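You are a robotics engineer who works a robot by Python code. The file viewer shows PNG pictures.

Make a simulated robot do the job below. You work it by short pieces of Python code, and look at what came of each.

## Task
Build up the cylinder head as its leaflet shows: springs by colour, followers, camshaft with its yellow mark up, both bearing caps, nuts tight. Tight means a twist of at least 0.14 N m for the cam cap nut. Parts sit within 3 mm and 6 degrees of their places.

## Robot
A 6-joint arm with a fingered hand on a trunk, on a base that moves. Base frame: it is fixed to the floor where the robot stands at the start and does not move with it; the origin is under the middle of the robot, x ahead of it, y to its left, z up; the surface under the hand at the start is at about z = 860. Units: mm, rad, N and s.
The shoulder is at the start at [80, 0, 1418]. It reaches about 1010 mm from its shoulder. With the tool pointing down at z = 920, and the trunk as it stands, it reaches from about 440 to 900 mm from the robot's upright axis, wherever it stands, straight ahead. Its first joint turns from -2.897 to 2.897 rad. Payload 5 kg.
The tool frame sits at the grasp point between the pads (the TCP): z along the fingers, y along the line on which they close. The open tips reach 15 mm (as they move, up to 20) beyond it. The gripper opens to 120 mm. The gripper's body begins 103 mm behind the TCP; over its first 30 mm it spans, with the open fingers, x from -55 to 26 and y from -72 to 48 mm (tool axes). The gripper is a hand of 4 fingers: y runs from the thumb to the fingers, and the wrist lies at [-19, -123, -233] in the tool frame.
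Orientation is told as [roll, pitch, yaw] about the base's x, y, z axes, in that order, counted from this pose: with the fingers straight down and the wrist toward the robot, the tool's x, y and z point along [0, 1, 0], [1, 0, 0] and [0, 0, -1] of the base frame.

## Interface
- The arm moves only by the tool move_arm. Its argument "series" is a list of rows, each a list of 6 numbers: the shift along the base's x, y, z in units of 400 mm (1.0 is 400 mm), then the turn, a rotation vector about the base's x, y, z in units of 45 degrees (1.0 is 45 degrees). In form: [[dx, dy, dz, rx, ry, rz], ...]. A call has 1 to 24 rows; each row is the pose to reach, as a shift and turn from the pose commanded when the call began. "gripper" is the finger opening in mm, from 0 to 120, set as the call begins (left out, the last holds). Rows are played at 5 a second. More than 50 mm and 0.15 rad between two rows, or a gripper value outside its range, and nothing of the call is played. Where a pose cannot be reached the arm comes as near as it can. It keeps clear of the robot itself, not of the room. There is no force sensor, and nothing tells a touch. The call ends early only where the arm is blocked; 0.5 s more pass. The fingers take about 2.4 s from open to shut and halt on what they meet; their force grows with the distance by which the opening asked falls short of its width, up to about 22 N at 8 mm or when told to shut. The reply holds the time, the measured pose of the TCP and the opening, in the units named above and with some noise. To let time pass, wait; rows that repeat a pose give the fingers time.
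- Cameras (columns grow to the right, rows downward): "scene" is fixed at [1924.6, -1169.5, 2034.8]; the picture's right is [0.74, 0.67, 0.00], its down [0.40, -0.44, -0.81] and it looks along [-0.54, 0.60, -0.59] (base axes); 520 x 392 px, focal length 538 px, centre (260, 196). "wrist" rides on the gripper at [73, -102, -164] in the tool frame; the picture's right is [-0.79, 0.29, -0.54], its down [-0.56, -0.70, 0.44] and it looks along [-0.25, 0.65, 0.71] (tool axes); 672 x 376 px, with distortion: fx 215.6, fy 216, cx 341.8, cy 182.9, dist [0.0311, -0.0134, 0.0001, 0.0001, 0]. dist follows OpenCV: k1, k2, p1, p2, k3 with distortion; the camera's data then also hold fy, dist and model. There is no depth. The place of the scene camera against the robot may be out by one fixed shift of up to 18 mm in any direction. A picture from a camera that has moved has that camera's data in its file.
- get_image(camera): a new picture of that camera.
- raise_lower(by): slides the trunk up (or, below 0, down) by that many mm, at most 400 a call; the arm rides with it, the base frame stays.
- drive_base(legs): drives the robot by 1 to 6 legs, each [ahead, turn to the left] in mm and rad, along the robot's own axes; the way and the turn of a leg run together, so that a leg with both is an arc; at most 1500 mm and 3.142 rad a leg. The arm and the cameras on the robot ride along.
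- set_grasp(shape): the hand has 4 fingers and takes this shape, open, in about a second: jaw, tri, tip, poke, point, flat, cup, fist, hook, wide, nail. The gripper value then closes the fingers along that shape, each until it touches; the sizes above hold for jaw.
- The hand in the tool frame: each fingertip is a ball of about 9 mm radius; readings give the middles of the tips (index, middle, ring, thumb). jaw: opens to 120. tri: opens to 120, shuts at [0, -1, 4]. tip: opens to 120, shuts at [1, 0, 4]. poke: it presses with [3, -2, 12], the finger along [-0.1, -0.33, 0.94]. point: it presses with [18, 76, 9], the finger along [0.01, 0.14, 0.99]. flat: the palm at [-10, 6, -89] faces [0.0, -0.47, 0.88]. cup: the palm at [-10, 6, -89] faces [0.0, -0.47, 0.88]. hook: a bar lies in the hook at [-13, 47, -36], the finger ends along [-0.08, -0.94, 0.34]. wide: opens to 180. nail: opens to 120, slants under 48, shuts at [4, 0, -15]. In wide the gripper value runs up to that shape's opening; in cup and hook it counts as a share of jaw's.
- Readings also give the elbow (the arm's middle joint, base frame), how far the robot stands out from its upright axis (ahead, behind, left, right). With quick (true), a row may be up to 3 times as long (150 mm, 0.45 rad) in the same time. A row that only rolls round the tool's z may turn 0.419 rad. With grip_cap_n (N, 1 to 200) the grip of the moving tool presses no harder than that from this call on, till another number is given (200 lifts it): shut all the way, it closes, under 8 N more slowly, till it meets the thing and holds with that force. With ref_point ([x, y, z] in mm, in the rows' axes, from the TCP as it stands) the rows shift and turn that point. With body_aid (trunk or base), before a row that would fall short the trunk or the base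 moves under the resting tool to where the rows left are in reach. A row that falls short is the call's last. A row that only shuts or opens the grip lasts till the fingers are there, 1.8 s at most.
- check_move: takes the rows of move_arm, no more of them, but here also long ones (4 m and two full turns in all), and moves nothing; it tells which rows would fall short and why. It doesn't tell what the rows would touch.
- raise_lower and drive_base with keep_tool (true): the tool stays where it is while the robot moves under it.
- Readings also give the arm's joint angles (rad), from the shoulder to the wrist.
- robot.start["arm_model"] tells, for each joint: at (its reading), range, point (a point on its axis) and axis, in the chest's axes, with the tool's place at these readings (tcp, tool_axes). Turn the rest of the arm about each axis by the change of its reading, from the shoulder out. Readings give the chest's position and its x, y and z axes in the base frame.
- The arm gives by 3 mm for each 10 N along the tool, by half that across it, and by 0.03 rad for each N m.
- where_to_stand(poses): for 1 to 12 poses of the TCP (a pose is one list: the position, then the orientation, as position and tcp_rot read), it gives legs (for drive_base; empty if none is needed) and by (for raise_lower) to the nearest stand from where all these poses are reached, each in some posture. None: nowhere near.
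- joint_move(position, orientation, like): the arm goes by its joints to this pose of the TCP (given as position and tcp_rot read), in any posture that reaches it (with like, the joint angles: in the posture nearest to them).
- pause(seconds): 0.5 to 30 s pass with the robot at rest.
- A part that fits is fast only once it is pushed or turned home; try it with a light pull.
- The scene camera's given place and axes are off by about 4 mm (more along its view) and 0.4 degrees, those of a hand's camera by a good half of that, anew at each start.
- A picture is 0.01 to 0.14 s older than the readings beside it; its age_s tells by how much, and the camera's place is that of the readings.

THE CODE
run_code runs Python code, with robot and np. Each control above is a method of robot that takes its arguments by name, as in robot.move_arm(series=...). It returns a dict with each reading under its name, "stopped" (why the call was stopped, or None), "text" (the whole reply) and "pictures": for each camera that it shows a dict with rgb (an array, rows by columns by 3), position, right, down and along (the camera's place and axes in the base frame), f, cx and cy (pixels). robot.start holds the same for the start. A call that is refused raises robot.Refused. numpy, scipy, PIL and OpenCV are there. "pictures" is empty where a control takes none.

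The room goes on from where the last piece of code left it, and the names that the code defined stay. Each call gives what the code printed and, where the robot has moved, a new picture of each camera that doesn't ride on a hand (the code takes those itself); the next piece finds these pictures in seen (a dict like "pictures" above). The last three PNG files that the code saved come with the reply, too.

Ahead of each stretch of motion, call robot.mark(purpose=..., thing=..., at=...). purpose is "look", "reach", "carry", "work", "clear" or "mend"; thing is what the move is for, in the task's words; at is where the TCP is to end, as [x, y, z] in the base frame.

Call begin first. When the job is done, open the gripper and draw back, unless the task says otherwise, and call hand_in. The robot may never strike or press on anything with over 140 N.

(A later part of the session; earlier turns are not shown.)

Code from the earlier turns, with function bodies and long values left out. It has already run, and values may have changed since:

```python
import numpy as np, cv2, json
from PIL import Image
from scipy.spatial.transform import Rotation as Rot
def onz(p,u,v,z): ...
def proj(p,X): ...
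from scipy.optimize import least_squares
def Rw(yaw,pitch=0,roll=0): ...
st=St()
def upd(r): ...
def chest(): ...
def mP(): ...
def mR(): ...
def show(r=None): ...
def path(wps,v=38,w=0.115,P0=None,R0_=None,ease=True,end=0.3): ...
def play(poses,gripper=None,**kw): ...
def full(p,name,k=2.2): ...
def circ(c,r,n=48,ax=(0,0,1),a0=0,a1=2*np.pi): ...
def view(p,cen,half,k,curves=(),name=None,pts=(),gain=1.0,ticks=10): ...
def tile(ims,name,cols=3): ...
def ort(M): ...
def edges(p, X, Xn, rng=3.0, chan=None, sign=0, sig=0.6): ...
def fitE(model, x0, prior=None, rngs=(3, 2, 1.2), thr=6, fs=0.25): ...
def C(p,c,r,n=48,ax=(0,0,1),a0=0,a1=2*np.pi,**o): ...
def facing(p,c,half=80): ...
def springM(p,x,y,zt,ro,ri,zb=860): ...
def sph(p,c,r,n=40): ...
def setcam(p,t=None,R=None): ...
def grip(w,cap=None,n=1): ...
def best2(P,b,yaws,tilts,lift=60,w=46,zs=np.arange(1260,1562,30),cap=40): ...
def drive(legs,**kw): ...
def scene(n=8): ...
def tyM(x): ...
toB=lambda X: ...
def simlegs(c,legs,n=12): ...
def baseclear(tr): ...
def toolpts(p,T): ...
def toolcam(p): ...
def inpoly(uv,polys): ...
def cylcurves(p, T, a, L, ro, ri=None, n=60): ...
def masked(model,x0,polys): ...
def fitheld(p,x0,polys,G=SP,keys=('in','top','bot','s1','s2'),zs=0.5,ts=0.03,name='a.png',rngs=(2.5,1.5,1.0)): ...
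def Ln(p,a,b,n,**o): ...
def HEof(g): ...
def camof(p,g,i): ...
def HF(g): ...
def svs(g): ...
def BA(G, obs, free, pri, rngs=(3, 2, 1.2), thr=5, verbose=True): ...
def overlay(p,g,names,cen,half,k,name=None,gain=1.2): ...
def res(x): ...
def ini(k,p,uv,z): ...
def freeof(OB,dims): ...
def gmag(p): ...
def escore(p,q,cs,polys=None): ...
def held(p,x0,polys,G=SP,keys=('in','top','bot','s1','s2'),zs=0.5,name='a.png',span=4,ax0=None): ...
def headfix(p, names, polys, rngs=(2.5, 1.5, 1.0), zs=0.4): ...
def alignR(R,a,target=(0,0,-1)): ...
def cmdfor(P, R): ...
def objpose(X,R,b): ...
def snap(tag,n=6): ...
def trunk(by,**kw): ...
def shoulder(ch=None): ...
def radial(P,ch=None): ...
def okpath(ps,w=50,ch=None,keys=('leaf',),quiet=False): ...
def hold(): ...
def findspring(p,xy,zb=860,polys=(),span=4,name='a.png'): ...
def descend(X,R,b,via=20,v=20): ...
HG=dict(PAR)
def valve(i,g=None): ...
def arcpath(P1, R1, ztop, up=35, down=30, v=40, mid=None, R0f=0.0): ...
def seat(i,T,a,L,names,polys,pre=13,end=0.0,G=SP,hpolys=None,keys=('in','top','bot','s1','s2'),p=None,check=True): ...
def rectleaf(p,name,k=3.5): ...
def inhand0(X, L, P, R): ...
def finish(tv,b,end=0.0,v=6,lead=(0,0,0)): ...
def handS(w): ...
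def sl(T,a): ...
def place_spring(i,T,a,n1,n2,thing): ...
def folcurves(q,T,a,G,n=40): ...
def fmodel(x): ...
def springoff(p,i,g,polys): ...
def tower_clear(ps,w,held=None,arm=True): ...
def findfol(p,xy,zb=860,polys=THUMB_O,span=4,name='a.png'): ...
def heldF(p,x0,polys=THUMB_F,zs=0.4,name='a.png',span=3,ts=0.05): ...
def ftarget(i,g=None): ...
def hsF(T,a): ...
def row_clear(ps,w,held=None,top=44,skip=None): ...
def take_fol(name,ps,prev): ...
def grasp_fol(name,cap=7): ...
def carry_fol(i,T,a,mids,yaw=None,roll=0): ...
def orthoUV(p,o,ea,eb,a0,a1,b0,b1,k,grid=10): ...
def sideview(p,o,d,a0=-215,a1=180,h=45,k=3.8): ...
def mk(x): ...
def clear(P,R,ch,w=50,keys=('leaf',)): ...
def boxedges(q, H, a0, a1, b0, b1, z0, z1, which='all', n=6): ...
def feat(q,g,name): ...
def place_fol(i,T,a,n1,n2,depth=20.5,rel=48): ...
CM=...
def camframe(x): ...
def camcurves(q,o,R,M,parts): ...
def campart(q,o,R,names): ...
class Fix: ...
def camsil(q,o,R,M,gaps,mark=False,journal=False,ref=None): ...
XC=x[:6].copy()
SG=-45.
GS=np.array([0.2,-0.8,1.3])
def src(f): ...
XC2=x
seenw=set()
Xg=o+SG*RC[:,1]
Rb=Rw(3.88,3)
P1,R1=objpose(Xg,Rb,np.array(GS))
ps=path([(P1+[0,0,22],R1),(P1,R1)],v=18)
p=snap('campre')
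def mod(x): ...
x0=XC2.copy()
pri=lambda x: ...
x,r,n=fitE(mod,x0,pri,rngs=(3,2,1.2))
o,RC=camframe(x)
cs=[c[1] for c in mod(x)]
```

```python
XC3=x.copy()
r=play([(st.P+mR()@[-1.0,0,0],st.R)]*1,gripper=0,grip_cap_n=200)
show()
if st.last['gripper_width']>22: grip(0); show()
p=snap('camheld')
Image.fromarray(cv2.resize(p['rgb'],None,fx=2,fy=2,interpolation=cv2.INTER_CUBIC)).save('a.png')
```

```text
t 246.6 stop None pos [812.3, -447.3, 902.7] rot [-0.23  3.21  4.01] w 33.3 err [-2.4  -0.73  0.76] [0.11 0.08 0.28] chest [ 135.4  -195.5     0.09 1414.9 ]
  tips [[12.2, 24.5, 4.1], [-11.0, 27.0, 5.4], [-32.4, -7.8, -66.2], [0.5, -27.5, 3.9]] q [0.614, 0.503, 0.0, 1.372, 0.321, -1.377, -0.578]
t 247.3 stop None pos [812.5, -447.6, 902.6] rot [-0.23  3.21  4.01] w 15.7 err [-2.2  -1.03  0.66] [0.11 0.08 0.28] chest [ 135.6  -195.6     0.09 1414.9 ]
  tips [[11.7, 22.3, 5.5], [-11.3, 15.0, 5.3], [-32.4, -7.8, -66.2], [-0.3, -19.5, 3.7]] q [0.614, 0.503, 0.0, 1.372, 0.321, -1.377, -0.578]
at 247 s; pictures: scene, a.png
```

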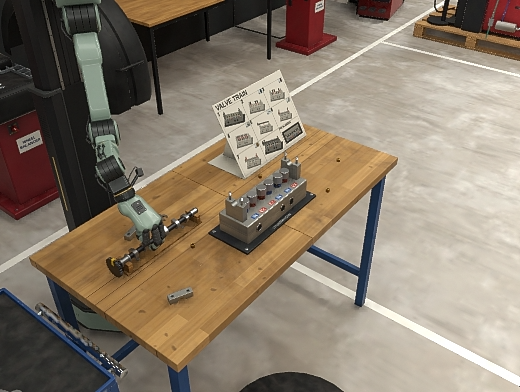

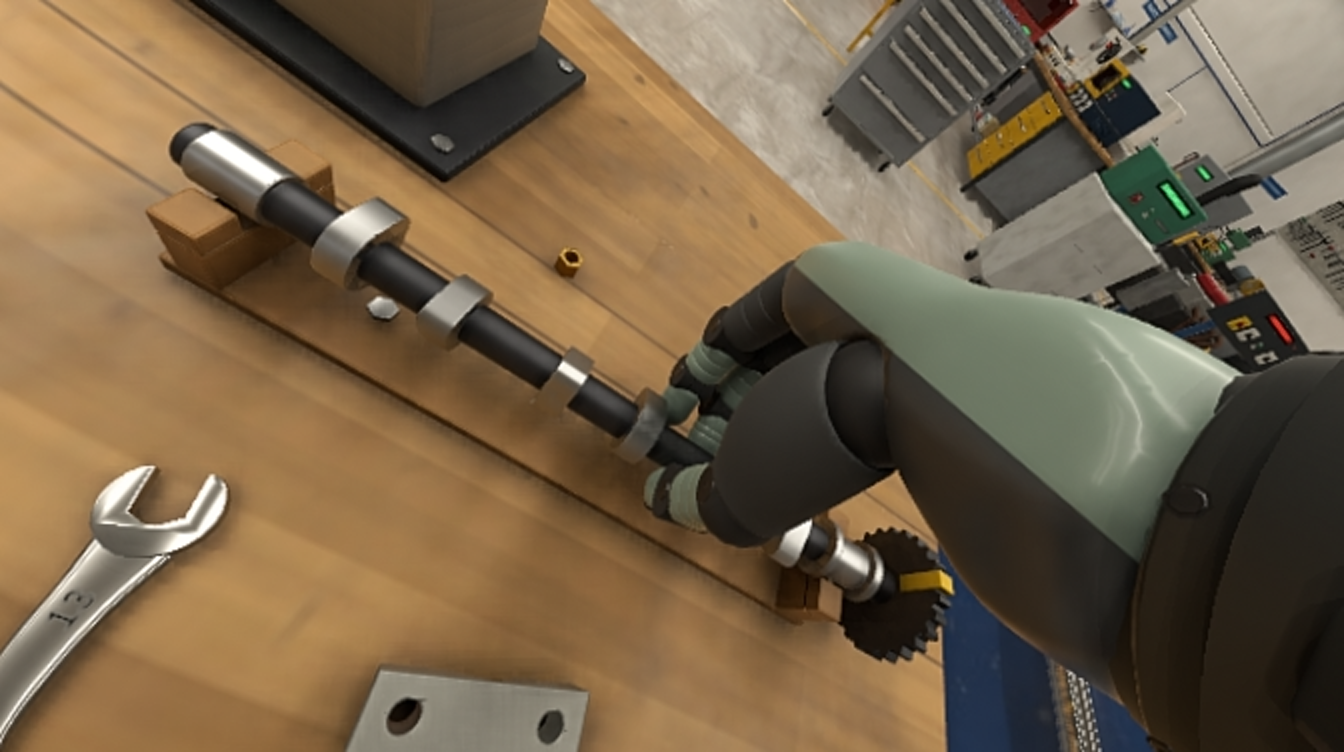

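```python
upd(robot.pause(seconds=0.5)); show()
p=snap('camheld2')
def mod(x):
    o,R=camframe(x); return camsil(p,o,R,CM,[3,4,5,6],mark=True,journal=True,ref=XC[:3])
x0=XC3.copy()
pri=lambda x:np.r_[(x[2]-x0[2])/0.5*0.5,(x[4]-x0[4])/0.1*0.5,(x[3]-x0[3])/0.5*0.3]
x,r,n=fitE(mod,x0,pri,rngs=(3,2,1.2)); print(x,r,n, x-x0)
o,RC=camframe(x); print('grasp pt in tool',mR().T@(o+SG*RC[:,1]-mP()))
XC4=x.copy()
cs=[c[1] for c in camcurves(p,o,RC,CM,{'j-':0,'mark':0})]
view(p,(430,285),(50,35),12,cs,'b.png',gain=1.5)
view(p,(430,285),(50,35),12,[],'c.png',gain=1.5)
view(p,(340,220),(50,45),10,[],'a.png',gain=1.6)
```

```text
t 247.8 stop None pos [811.4, -446.4, 901.9] rot [-0.11  3.21  4.13] w 15.6 err [-3.3   0.17 -0.04] [0.22 0.09 0.39] chest [ 135.4  -195.6     0.09 1414.9 ]
  tips [[10.1, 15.0, 3.4], [-11.7, 14.3, 5.6], [-32.9, -7.9, -71.4], [-0.3, -16.4, 2.7]] q [0.614, 0.501, 0.0, 1.372, 0.323, -1.377, -0.579]
[ 807.87 -402.61  902.09    4.      0.06    7.57] 0.1059909509242303 104 [-0.16  1.01  0.04  0.04  0.01  0.66]
grasp pt in tool [-1.07 -0.47 -0.12]
at 248 s; pictures: scene, b.png, c.png, a.png
```

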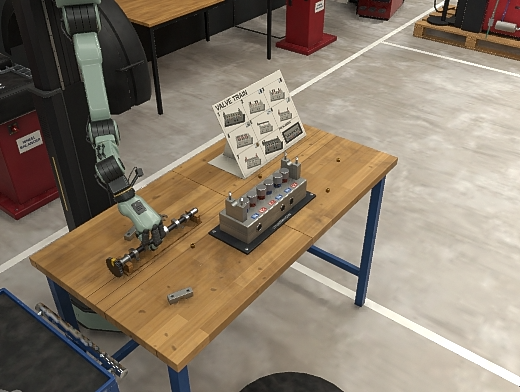

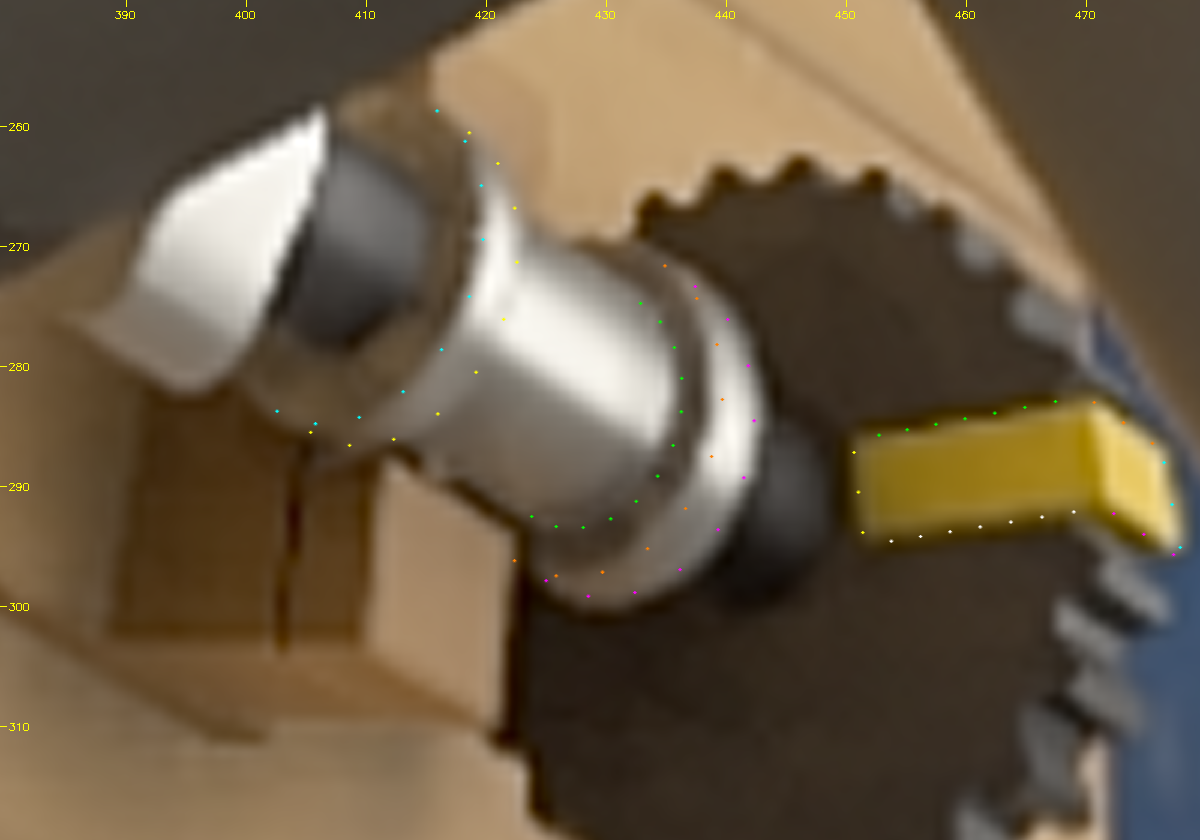

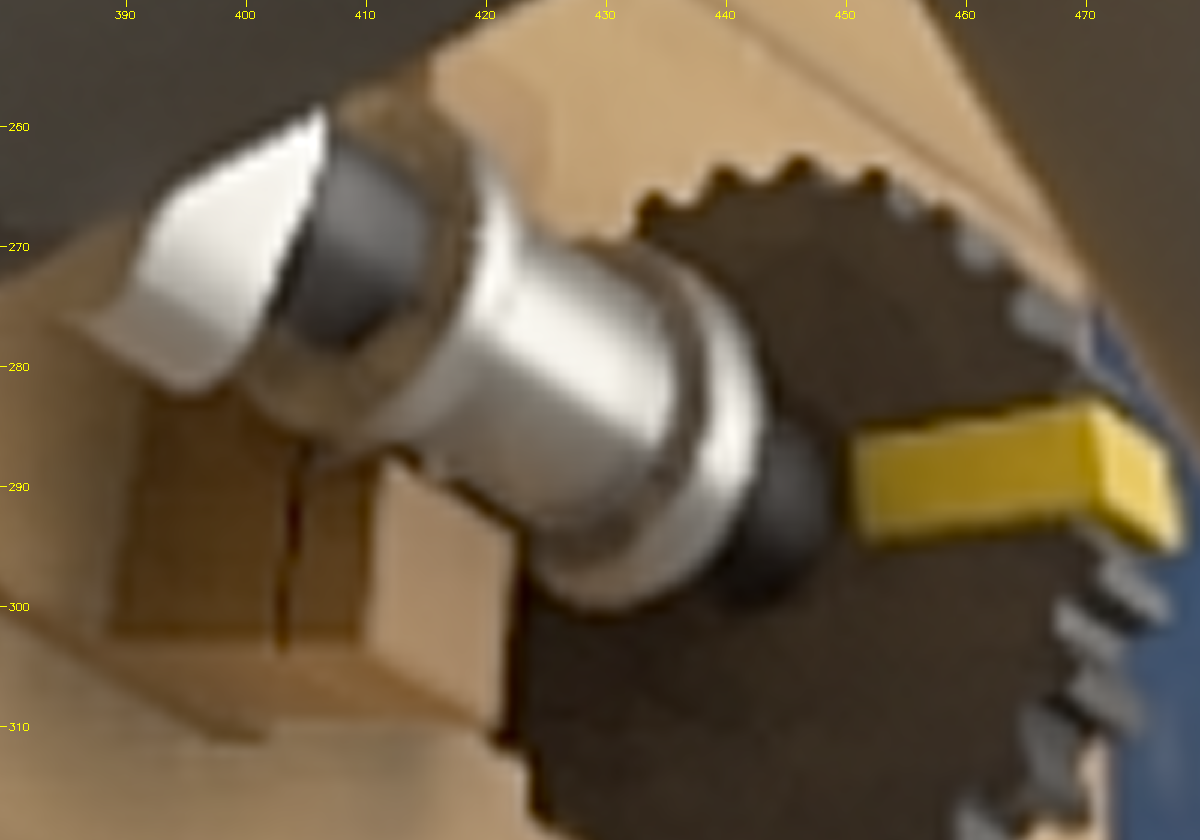

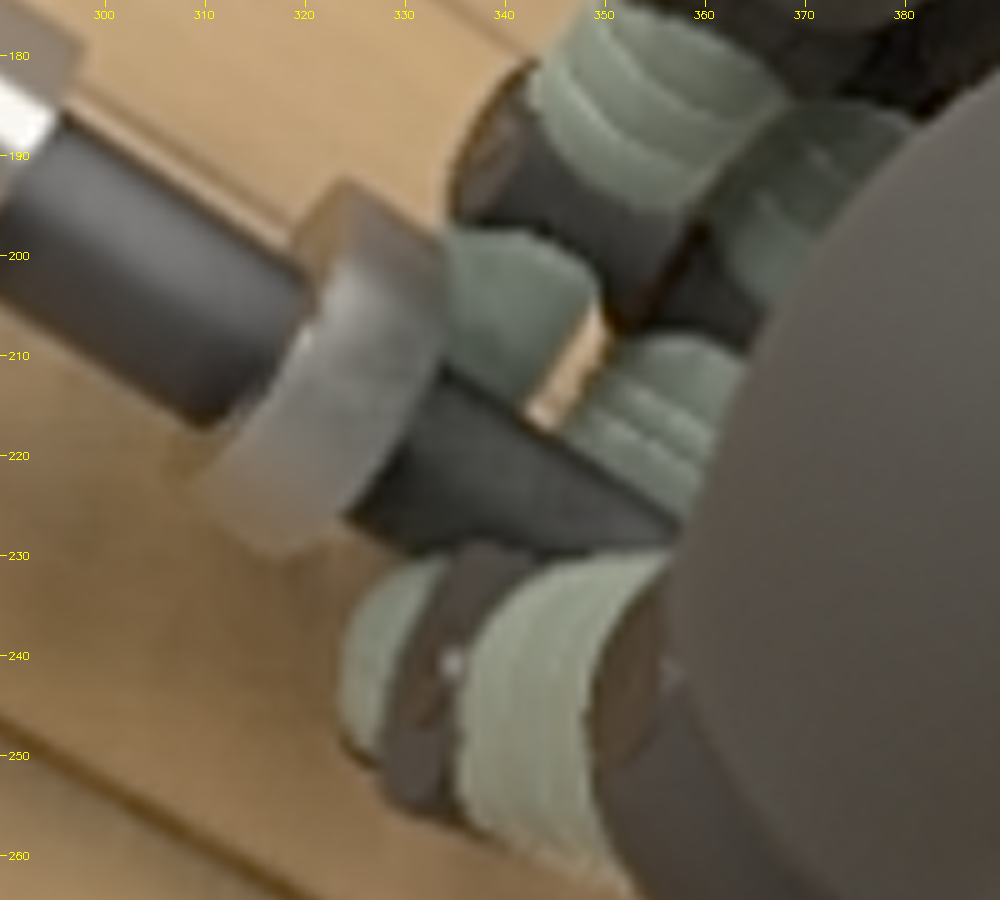

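```python
Hd=HF(HG); print(Hd(0,0,60))
robot.mark(purpose='carry',thing='camshaft',at=[float(a) for a in Hd(-45,0,60)])
def camtool(p,x0,gaps=(3,4,5,6),mark=True,zs=0.6):
    # camshaft pose from picture p (base frame of that picture)
    def mod(x):
        o,R=camframe(x); return camsil(p,o,R,CM,list(gaps),mark=mark,journal=True,ref=np.array(x0[:3]))
    pri=lambda x:np.r_[(x[2]-x0[2])/zs*0.3]
    x,r,n=fitE(mod,x0,pri,rngs=(4,3,2,1.2)); o,R=camframe(x)
    print('cam',x,'res',round(r,3),n); b=p['R'].T@(o+SG*R[:,1]-p['P']); Rt=p['R'].T@R
    print('  in tool: grasp pt',b.round(2),'axis',Rt[:,1].round(4),'mark',Rt[:,2].round(4))
    return x,b,Rt,[c[1] for c in mod(x)]
def campred(p,b,Rt):
    R=p['R']@Rt; g=p['P']+p['R']@b; o=g-SG*R[:,1]
    e=Rot.from_matrix(R).as_euler('ZXY',degrees=True); return np.r_[o,e]
x,bC,RtC,cs=camtool(p,XC4); print(campred(p,bC,RtC))
play(path([(st.P+[0,0,10],st.R)],v=5)); show()
p=snap('camlift')
x,b2,Rt2,cs=camtool(p,campred(p,bC,RtC))
view(p,(280,190),(215,145),3.2,cs,'b.png',gain=1.3)
```

```text
[ 952.75  -61.3  1006.1 ]
cam [ 807.78 -403.1   902.34    4.14    0.26    7.57] res 0.11 100
  in tool: grasp pt [-1.55 -0.5  -0.2 ] axis [ 1.   -0.   -0.01] mark [-0.01  0.08 -1.  ]
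[ 807.78 -403.1   902.34    4.14    0.26    7.57]
t 249.3 stop None pos [811.7, -445.9, 908.4] rot [-0.23  3.27  4.13] w 13.8 err [-3.    0.67 -3.54] [0.11 0.14 0.39] chest [ 135.4  -196.9     0.09 1416.  ]
  tips [[11.0, 14.8, 3.1], [-10.1, 13.0, 5.8], [-33.0, -5.2, -77.4], [0.9, -16.5, 2.1]] q [0.614, 0.506, 0.0, 1.386, 0.321, -1.393, -0.574]
cam [ 807.89 -401.48  906.7     4.53   -1.29    8.63] res 0.122 103
  in tool: grasp pt [-0.4  -0.24  0.7 ] axis [ 1.   -0.01  0.02] mark [ 0.02  0.09 -1.  ]
at 249 s; pictures: scene, b.png
```

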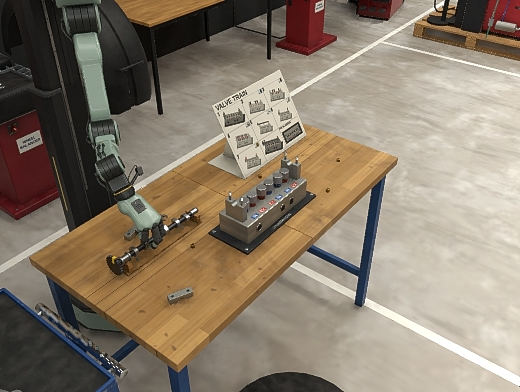

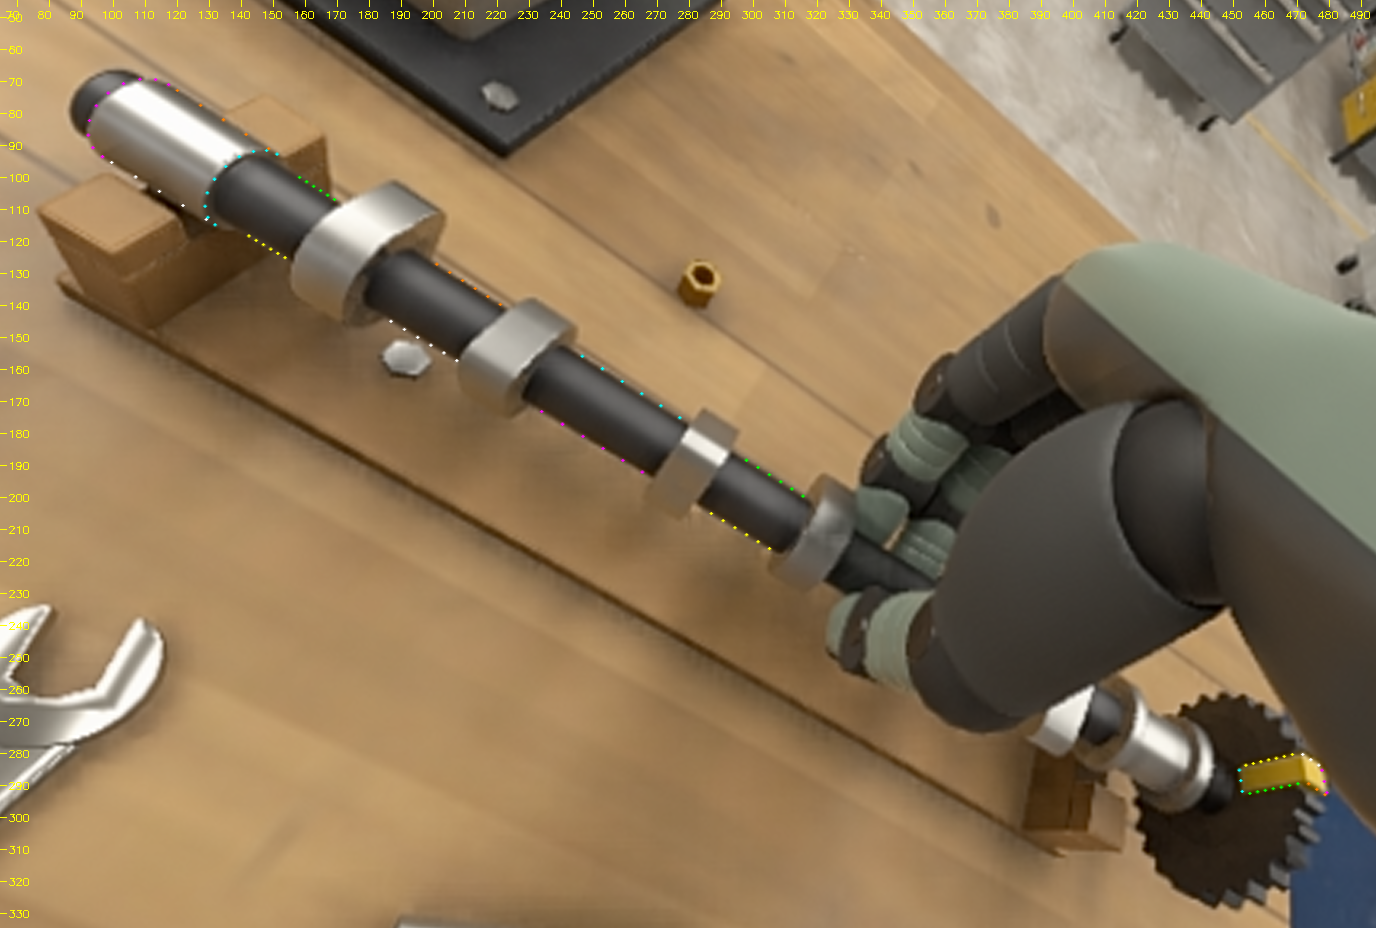

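```python
play(path([(st.P+[0,0,10],st.R)],v=5)); show()
p=snap('camlift2')
x,b3,Rt3,cs=camtool(p,campred(p,b2,Rt2))
x,b3,Rt3,cs=camtool(p,x)
view(p,(280,190),(215,145),3.2,cs,'b.png',gain=1.3)
```

```text
t 251.2 stop None pos [811.5, -446.3, 922.1] rot [-0.06  3.32  3.84] w 11.5 err [-3.2   0.27  0.16] [0.27 0.21 0.1 ] chest [ 135.3  -196.9     0.09 1416.  ]
  tips [[11.2, 15.6, 3.0], [-11.2, 15.5, 6.0], [-33.1, -5.3, -78.0], [0.7, -14.4, 3.3]] q [0.613, 0.511, 0.0, 1.417, 0.316, -1.426, -0.555]
cam [ 807.12 -394.99  917.01    2.15   -3.94   20.7 ] res 0.307 48
  in tool: grasp pt [ 6.62 -2.14  2.11] axis [1.   0.03 0.07] mark [ 0.05  0.3  -0.95]
cam [ 807.4  -394.85  916.9     2.15   -4.07   19.82] res 0.343 52
  in tool: grasp pt [ 6.74 -1.85  2.11] axis [1.   0.03 0.07] mark [ 0.06  0.29 -0.96]
at 251 s; pictures: scene, b.png
```

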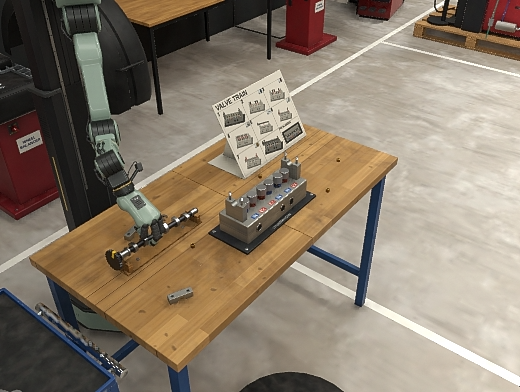

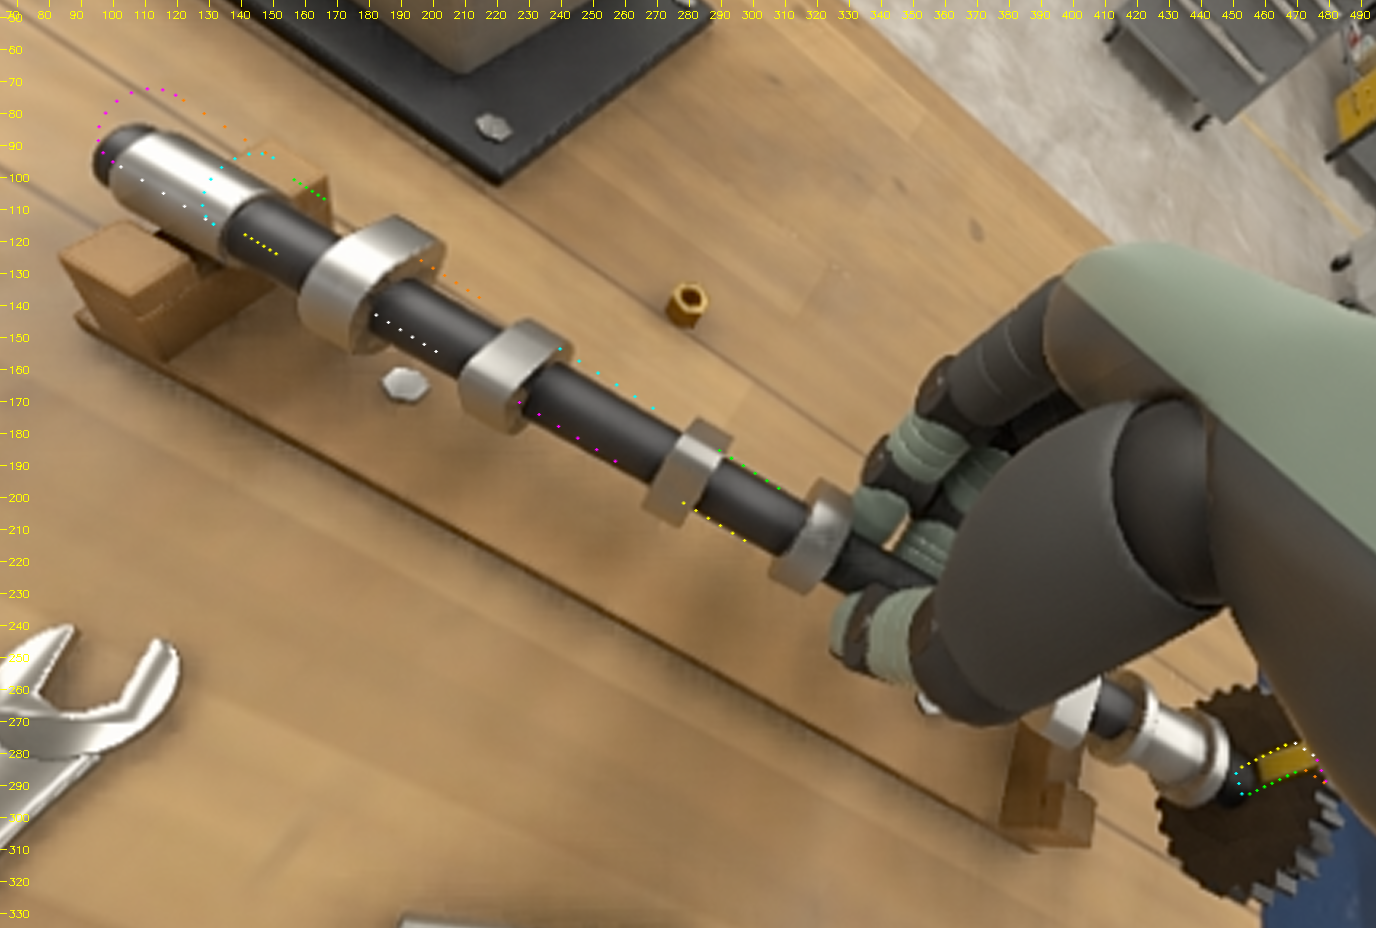

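```python
x0=campred(p,b2,Rt2); x0[4]=-5.8; x0[2]-=45*np.sin(np.radians(4.4))
x,b3,Rt3,cs=camtool(p,x0)
x,b3,Rt3,cs=camtool(p,x)
o,R=camframe(x); print('z at s=150',(o+150*R[:,1])[2],'s=130',(o+130*R[:,1])[2])
view(p,(280,190),(215,145),3.2,cs,'b.png',gain=1.3)
s=scene()
print(type(s))
```

```text
cam [ 808.25 -403.32  916.89    4.91   -4.4    13.  ] res 0.123 88
  in tool: grasp pt [-1.76  0.58  1.73] axis [ 1.   -0.01  0.08] mark [ 0.08  0.17 -0.98]
cam [ 808.28 -403.27  916.84    4.89   -4.43   13.02] res 0.111 89
  in tool: grasp pt [-1.7   0.59  1.76] axis [ 1.   -0.01  0.08] mark [ 0.08  0.17 -0.98]
z at s=150 905.2422097290025 s=130 906.7879752601768
<class 'dict'>
at 251 s; pictures: b.png
```

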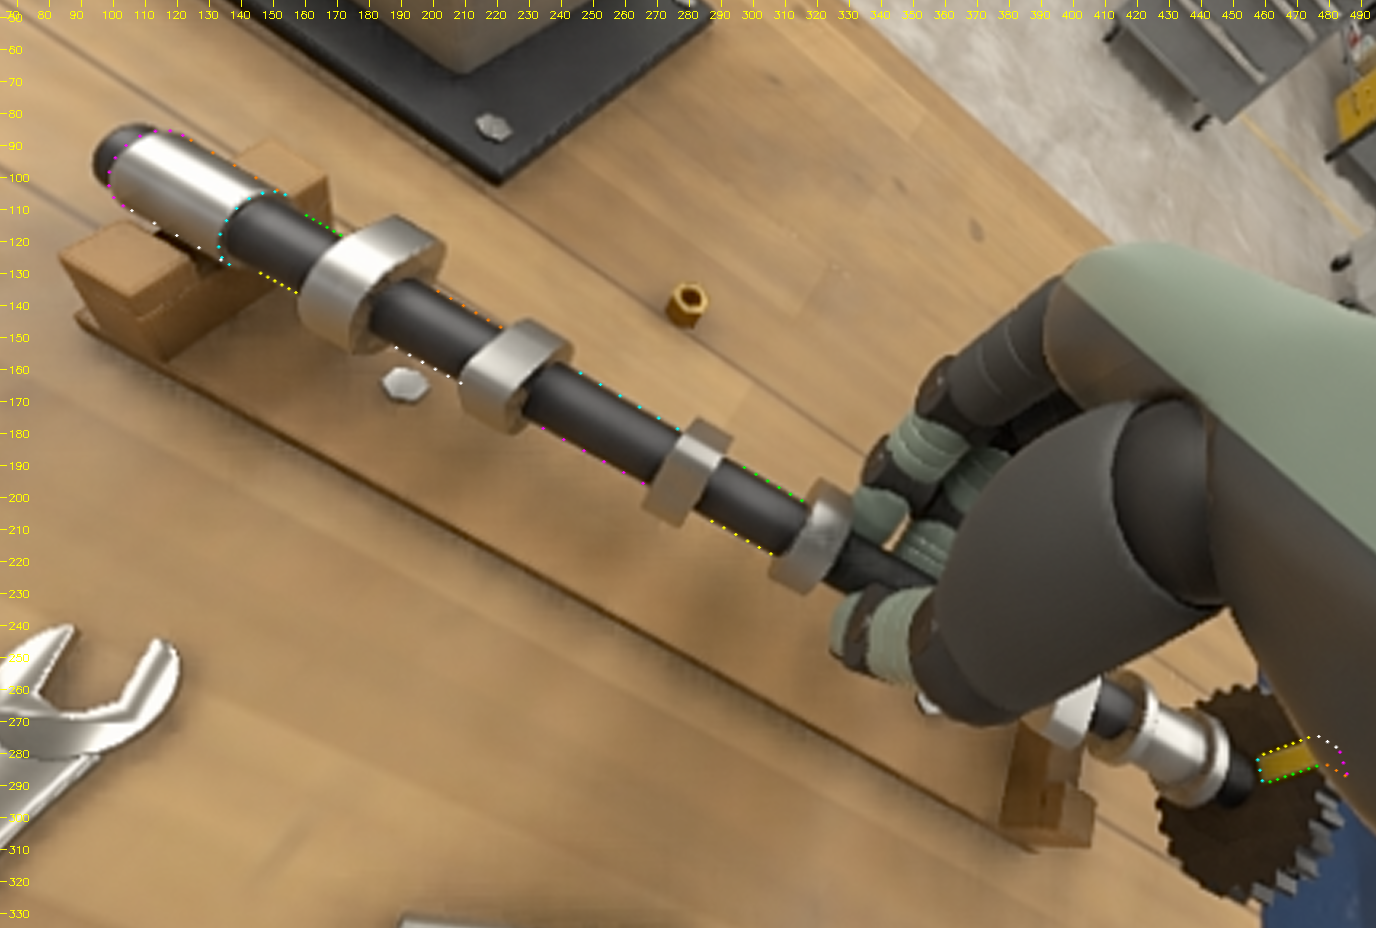

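```python
PI={q['tag']:q for q in st.pics}
o0,R0c=camframe(XC4)
ims=[]
for t in ['campre','camheld2','camlift','camlift2']:
    q=PI[t]
    # look at the block and journal from a common virtual plane z=901
    cs=[c[1] for c in camsil(q,o0,R0c,CM,[6],journal=True)]
    ims.append(view(q,o0+140*R0c[:,1]+[0,0,-8],(52,45),6.5,cs,None,gain=1.4))
Image.fromarray(np.vstack([np.hstack(ims[:2]),np.hstack(ims[2:])])).save('a.png')
view(s,o0,(55,40),12,[],'b.png',gain=1.3)
```

```text
at 251 s; pictures: a.png, b.png
```

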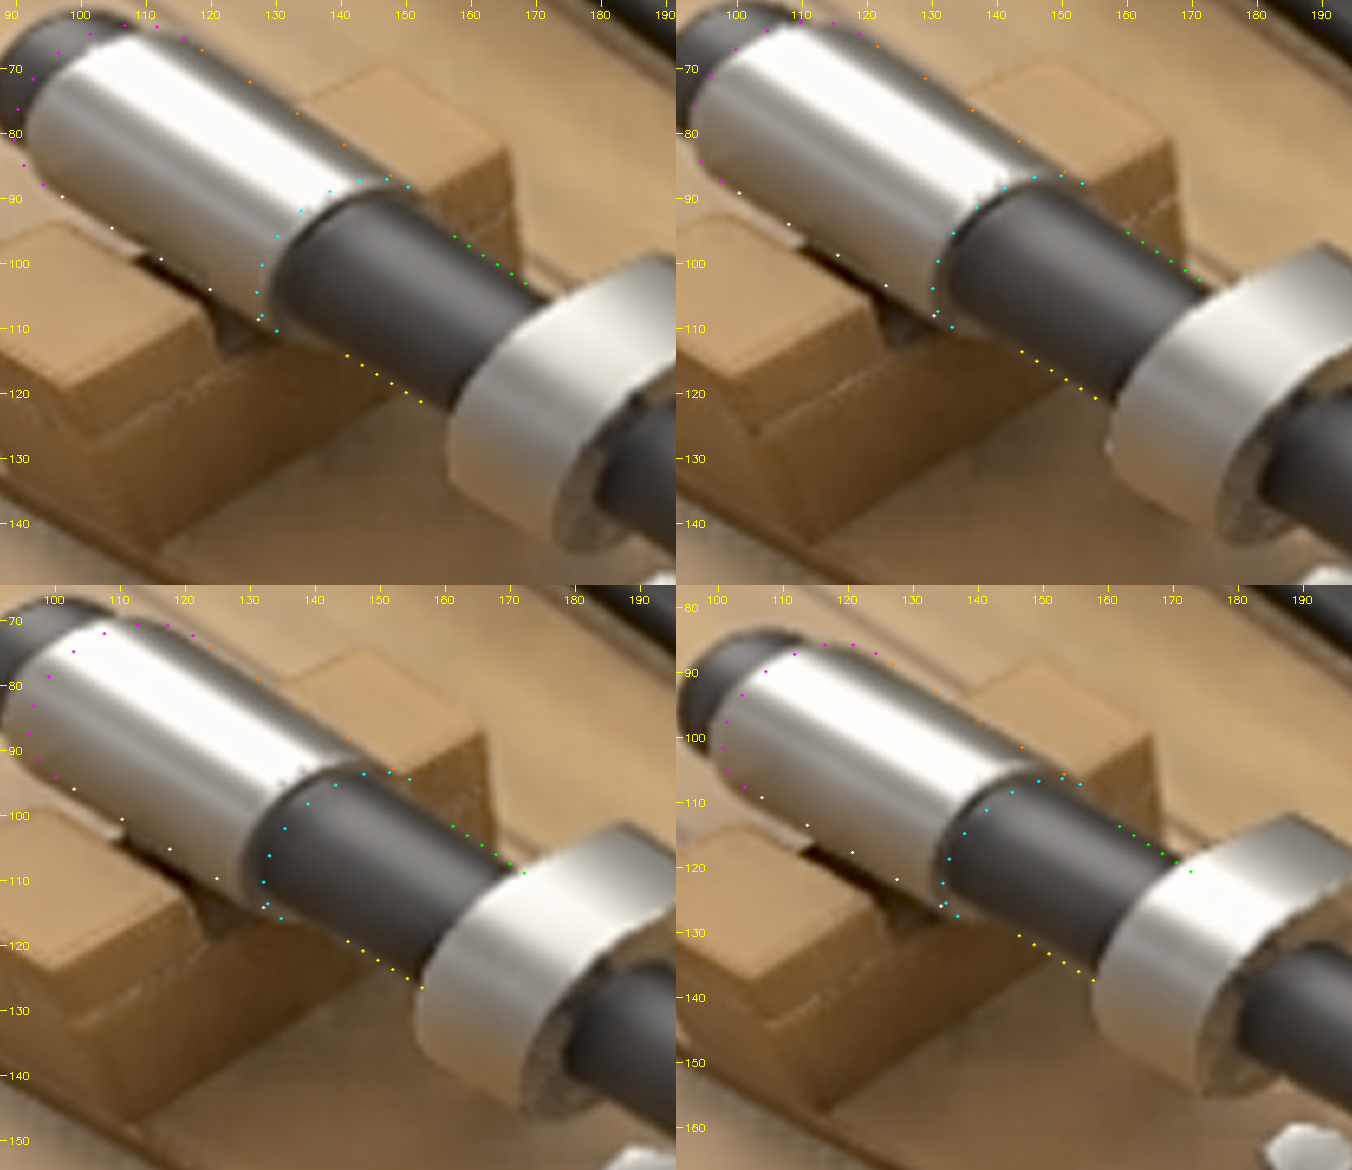

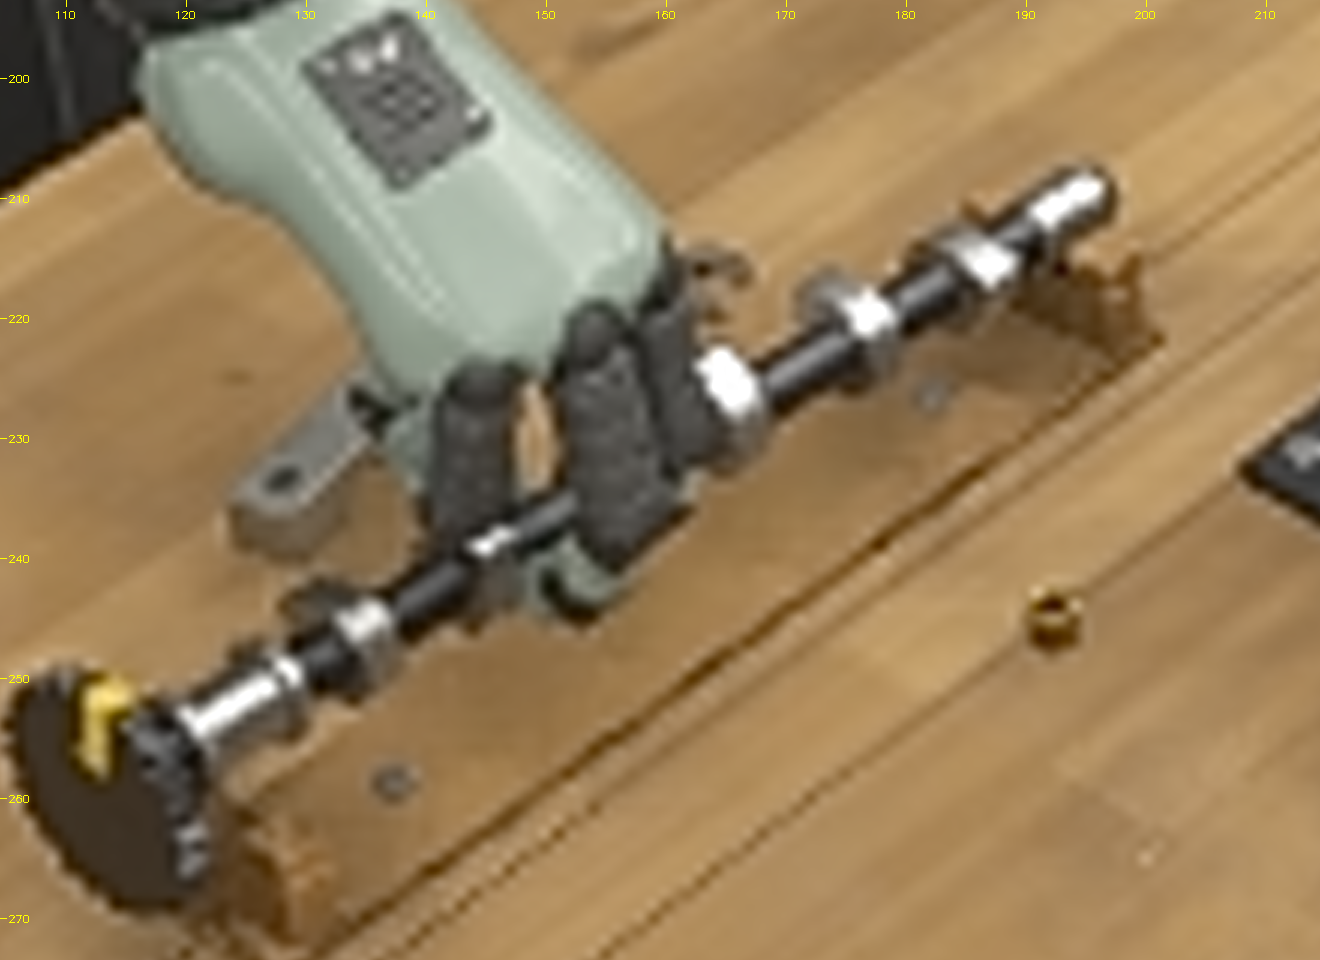

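```python
print([q['tag'] for q in st.pics[-16:]])
def lobe(o,R,s,ang,rb=14,rn=8,dn=13,n=60):
    th=np.linspace(0,2*np.pi,n,endpoint=False); a=np.radians(ang); c=dn*np.array([np.sin(a),np.cos(a)])
    pts=[]
    for t in th:
        u=np.array([np.sin(t),np.cos(t)]); pts.append(rb*u if rb>c@u+rn else c+rn*u)
    pts=np.array(pts); return [o+R[:,0]*pts[:,:1]+R[:,2]*pts[:,1:]+R[:,1]*(s+d) for d in (-6,6)]
ims=[]
for t,X in [('camhover',XC2),('campre',XC3)]:
    q=PI[t]; o,R=camframe(X)
    cs=[]
    for s_ in (-20,20): cs+=lobe(o,R,s_,0,14,1,1)
    ims.append(view(q,o,(50,38),13,cs,None,gain=1.4))
Image.fromarray(ims[0]).save('a.png');Image.fromarray(ims[1]).save('b.png')
ims=[]
o,R=camframe(XC)
for q in st.pics[-16:-6]:
    uv=proj(q,o)[0]; d=np.linalg.norm(q['position']-o); print(q['tag'],uv,round(d),(q['position']-o).round())
```

```text
['f5down', 'f5rel', 'side', 'N', 'F3hover', 'F3held', 'f6hover', 'f6low', 'f6down', 'f6rel', 'camhover', 'campre', 'camheld', 'camheld2', 'camlift', 'camlift2']
f5down [ 99.09 -22.31] 495 [251. 346. 249.]
f5rel [ 99.85 -22.28] 495 [251. 346. 249.]
side [1921.37 1242.55] 947 [-779.  412.  346.]
N [370.26 268.21] 457 [-135.  265.  347.]
F3hover [463.32 220.14] 425 [-317.  219.  181.]
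F3held [486.01 214.93] 405 [-310.  218.  143.]
f6hover [506.86 512.77] 591 [ 32. 516. 286.]
f6low [513.45 514.97] 586 [ 27. 518. 272.]
f6down [530.85 521.18] 575 [ 29. 520. 245.]
f6rel [532.02 521.6 ] 575 [ 30. 519. 244.]
at 251 s; pictures: a.png, b.png
```

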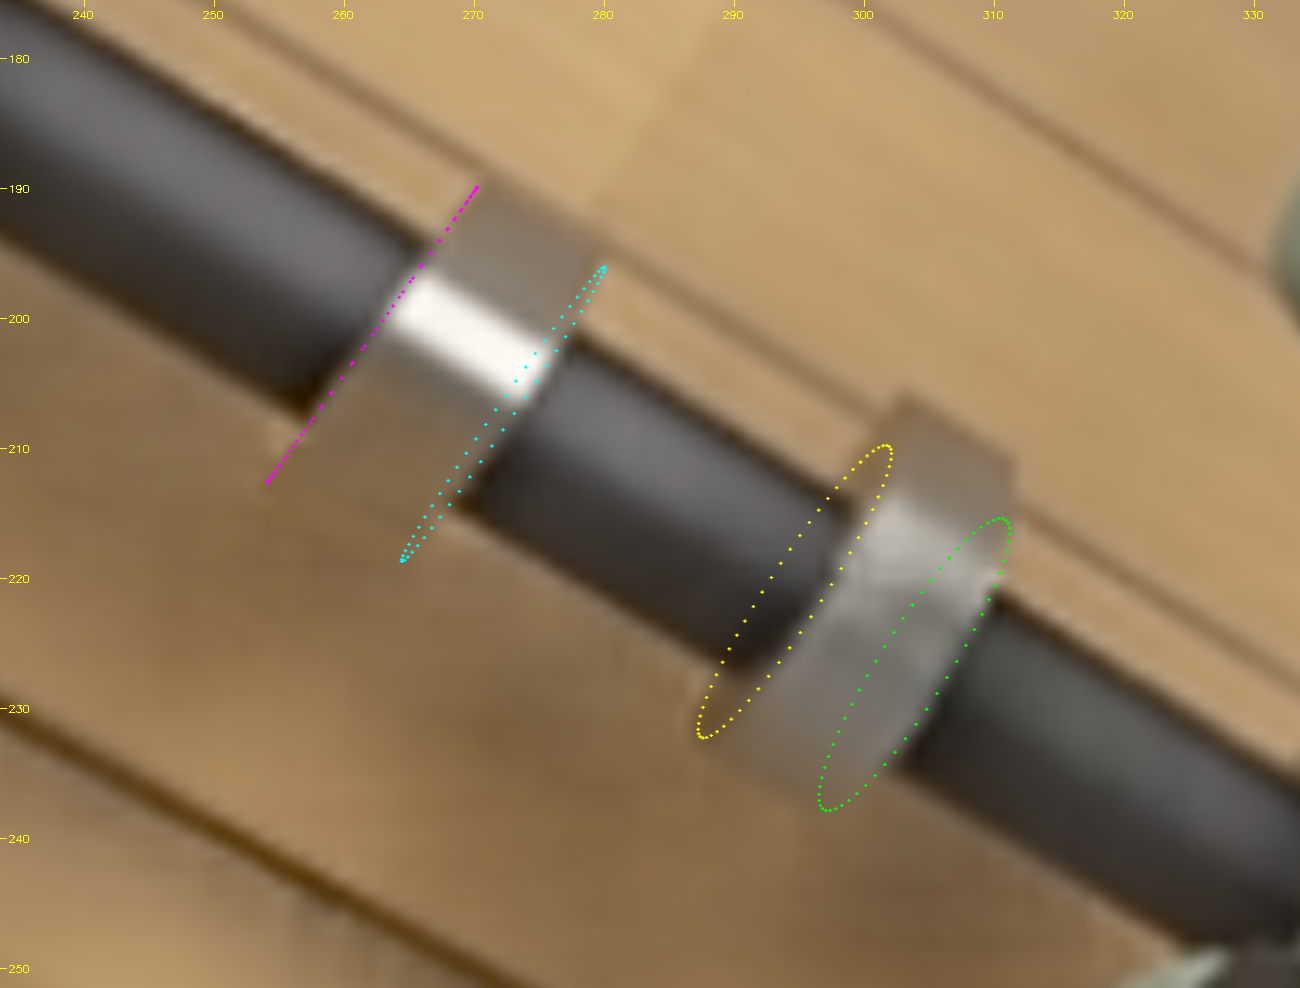

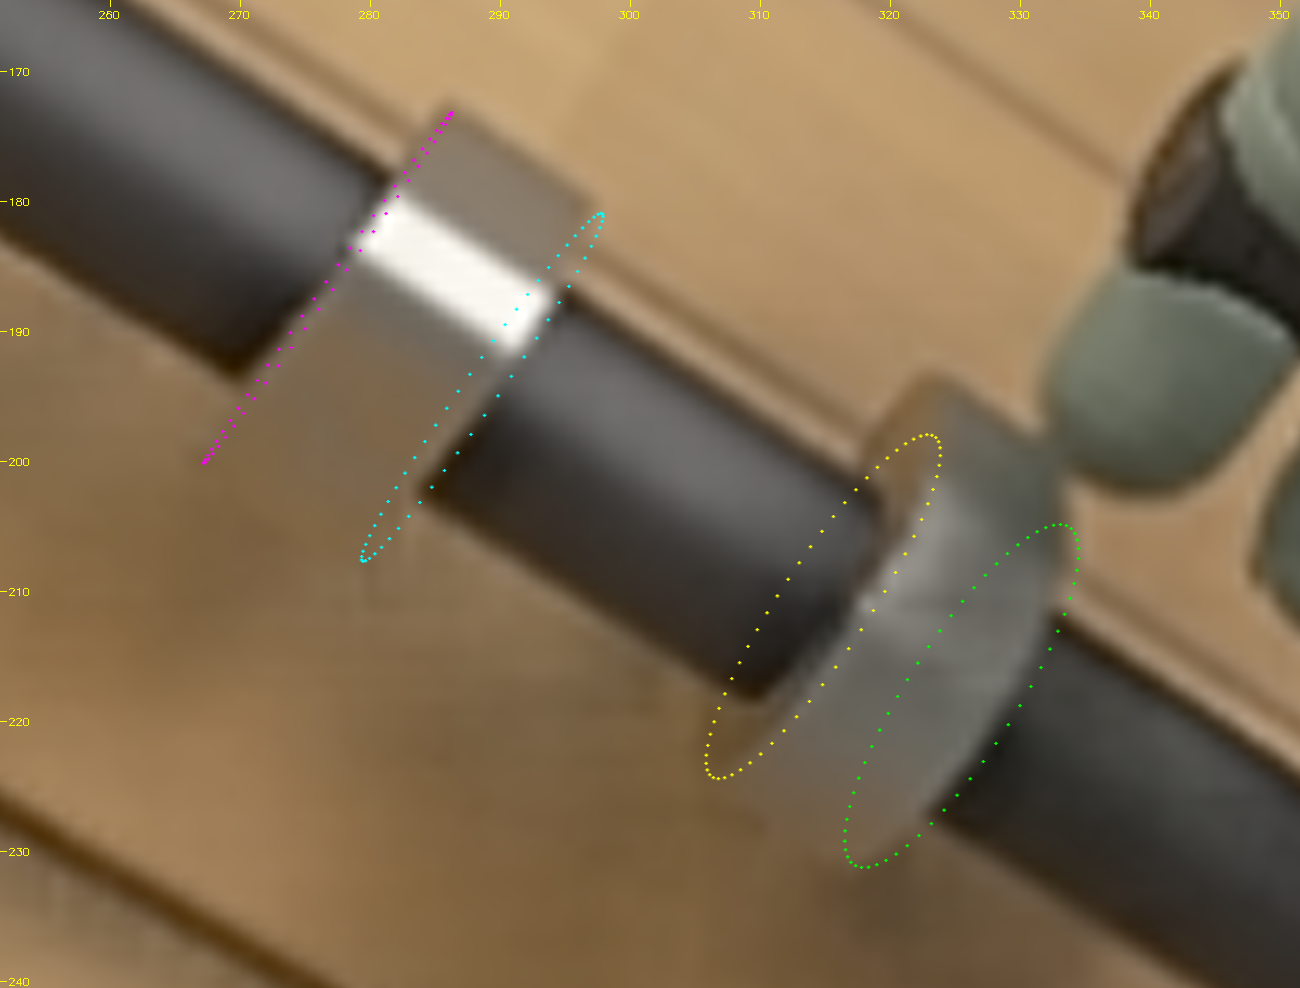

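```python
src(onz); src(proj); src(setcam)
def gray(q): return cv2.cvtColor(np.clip(q['f32'],0,255).astype(np.float32),cv2.COLOR_RGB2GRAY)
def rays(q,uv):
    K=np.array([[q['f'],0,q['cx']],[0,q.get('fy',q['f']),q['cy']],[0,0,1.]]); u=cv2.undistortPoints(np.array(uv,float).reshape(-1,1,2),K,np.array(q['dist'],float)).reshape(-1,2)
    return u[:,:1]*np.array(q['right'])+u[:,1:]*np.array(q['down'])+np.array(q['along'])
A=PI['camheld2']
m=np.zeros((376,672),np.uint8)
tabpoly=[np.array([(5,150),(70,165),(300,300),(290,325),(180,325),(150,370),(70,370),(125,260),(100,215),(30,235),(5,280)]),np.array([(240,100),(300,50),(390,125),(325,180),(290,160)]),np.array([(5,35),(60,30),(75,90),(65,130),(5,130)])]
bgpoly=[np.array([(420,5),(665,5),(665,165),(620,170),(490,130),(420,100)])]
def track(A,B,poly,n=150):
    m=np.zeros((376,672),np.uint8); cv2.fillPoly(m,[a.astype(np.int32) for a in poly],255)
    ga,gb=gray(A),gray(B); f=lambda g:np.clip(128+4*(g-cv2.GaussianBlur(g,(0,0),6)),0,255).astype(np.uint8)
    ga,gb=f(ga),f(gb); pts=cv2.goodFeaturesToTrack(ga,n,0.01,7,mask=m).reshape(-1,2); return ga,gb,pts
def relpose(A,B):
    out=[]
    for poly,kind in ((tabpoly,'t'),(bgpoly,'b')):
        ga,gb,pts=track(A,B,poly); d=rays(A,pts); c=np.array(A['position'])
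        if kind=='t': X=c+d*((860-c[2])/d[:,2:])
        else:
            t=np.where(d[:,2]<-0.01,(300-c[2])/np.minimum(d[:,2],-0.01),1e9); t=np.minimum(t,5000/np.linalg.norm(d,axis=1)); X=c+d*t[:,None]
        g=proj(B,X).astype(np.float32)
        n,s_,e=cv2.calcOpticalFlowPyrLK(ga,gb,pts.astype(np.float32),g.copy(),winSize=(15,15),maxLevel=1,flags=cv2.OPTFLOW_USE_INITIAL_FLOW)
        k=(s_.ravel()>0)&(np.linalg.norm(n-g,axis=1)<5); out.append((X[k],n[k]))
    X=np.vstack([a for a,_ in out]); uv=np.vstack([b for _,b in out])
    def cam(x):
        q=dict(B); q['P']=B['P']+x[:3]; q['R']=Rot.from_rotvec(np.radians(x[3:])).as_matrix()@B['R']; setcam(q); return q
    o=least_squares(lambda x:(proj(cam(x),X)-uv).ravel(),np.zeros(6),loss='cauchy',f_scale=0.15); q=cam(o.x)
    return q,np.median(np.abs(o.fun)),[len(a) for a,_ in out]
for t in ['campre','camheld','camlift','camlift2']:
    B=PI[t]; q,r,n=relpose(A,B)
    print(t,'true',(q['P']-A['P']).round(2),Rot.from_matrix(q['R']@A['R'].T).as_rotvec(degrees=True).round(3),'cmd',(B['cP']-A['cP']).round(2),'read',(B['P']-A['P']).round(2),round(r,3),n)
```

```text
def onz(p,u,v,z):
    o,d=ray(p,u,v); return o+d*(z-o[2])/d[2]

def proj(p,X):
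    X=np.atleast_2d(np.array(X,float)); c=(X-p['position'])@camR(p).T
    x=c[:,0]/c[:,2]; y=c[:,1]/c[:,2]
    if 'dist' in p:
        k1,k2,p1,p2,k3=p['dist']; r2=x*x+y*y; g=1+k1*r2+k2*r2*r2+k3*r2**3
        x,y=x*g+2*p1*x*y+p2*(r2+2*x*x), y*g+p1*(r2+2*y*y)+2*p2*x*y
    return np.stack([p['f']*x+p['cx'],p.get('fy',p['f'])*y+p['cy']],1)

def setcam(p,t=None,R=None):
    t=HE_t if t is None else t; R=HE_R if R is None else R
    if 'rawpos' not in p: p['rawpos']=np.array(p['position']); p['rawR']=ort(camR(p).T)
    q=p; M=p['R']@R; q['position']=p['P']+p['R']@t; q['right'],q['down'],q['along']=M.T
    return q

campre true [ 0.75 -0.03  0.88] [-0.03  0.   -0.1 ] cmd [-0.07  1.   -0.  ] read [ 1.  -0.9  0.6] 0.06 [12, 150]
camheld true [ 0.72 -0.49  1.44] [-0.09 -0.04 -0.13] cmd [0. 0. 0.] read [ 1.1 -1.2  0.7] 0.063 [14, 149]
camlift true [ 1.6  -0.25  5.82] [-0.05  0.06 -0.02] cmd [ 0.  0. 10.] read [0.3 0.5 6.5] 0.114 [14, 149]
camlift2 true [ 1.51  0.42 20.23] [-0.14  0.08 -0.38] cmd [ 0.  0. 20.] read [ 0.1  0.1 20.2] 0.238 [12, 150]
at 251 s; pictures: none, as the robot has not moved
```

```python
robot.mark(purpose='mend',thing='camshaft',at=[811.5,-446.5,902.5])
play(path([(st.P+[0,0,-19.5],st.R)],v=7)); show()
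p=snap('camback')
x,b4,Rt4,cs=camtool(p,XC4)
x,b4,Rt4,cs=camtool(p,x)
view(p,(280,190),(215,145),3.2,cs,'b.png',gain=1.3)
```

```text
t 252.5 stop None pos [810.9, -445.6, 903.4] rot [0.11 3.21 3.67] w 12.0 err [-3.8   0.97  0.96] [ 0.45  0.1  -0.08] chest [ 134.2  -196.4     0.09 1415.8 ]
  tips [[9.9, 15.3, 3.9], [-11.2, 15.5, 6.0], [-33.1, -5.3, -78.0], [-1.0, -16.6, 3.0]] q [0.614, 0.501, 0.0, 1.377, 0.323, -1.382, -0.571]
cam [ 807.63 -402.25  902.4     4.03    0.28   11.72] res 0.118 101
  in tool: grasp pt [-1.53 -0.14  1.23] axis [ 1.   -0.01 -0.  ] mark [-0.    0.15 -0.99]
cam [ 807.61 -402.29  902.43    4.04    0.3    11.74] res 0.113 101
  in tool: grasp pt [-1.57 -0.15  1.21] axis [ 1.   -0.01 -0.  ] mark [-0.    0.15 -0.99]
at 252 s; pictures: scene, b.png
```

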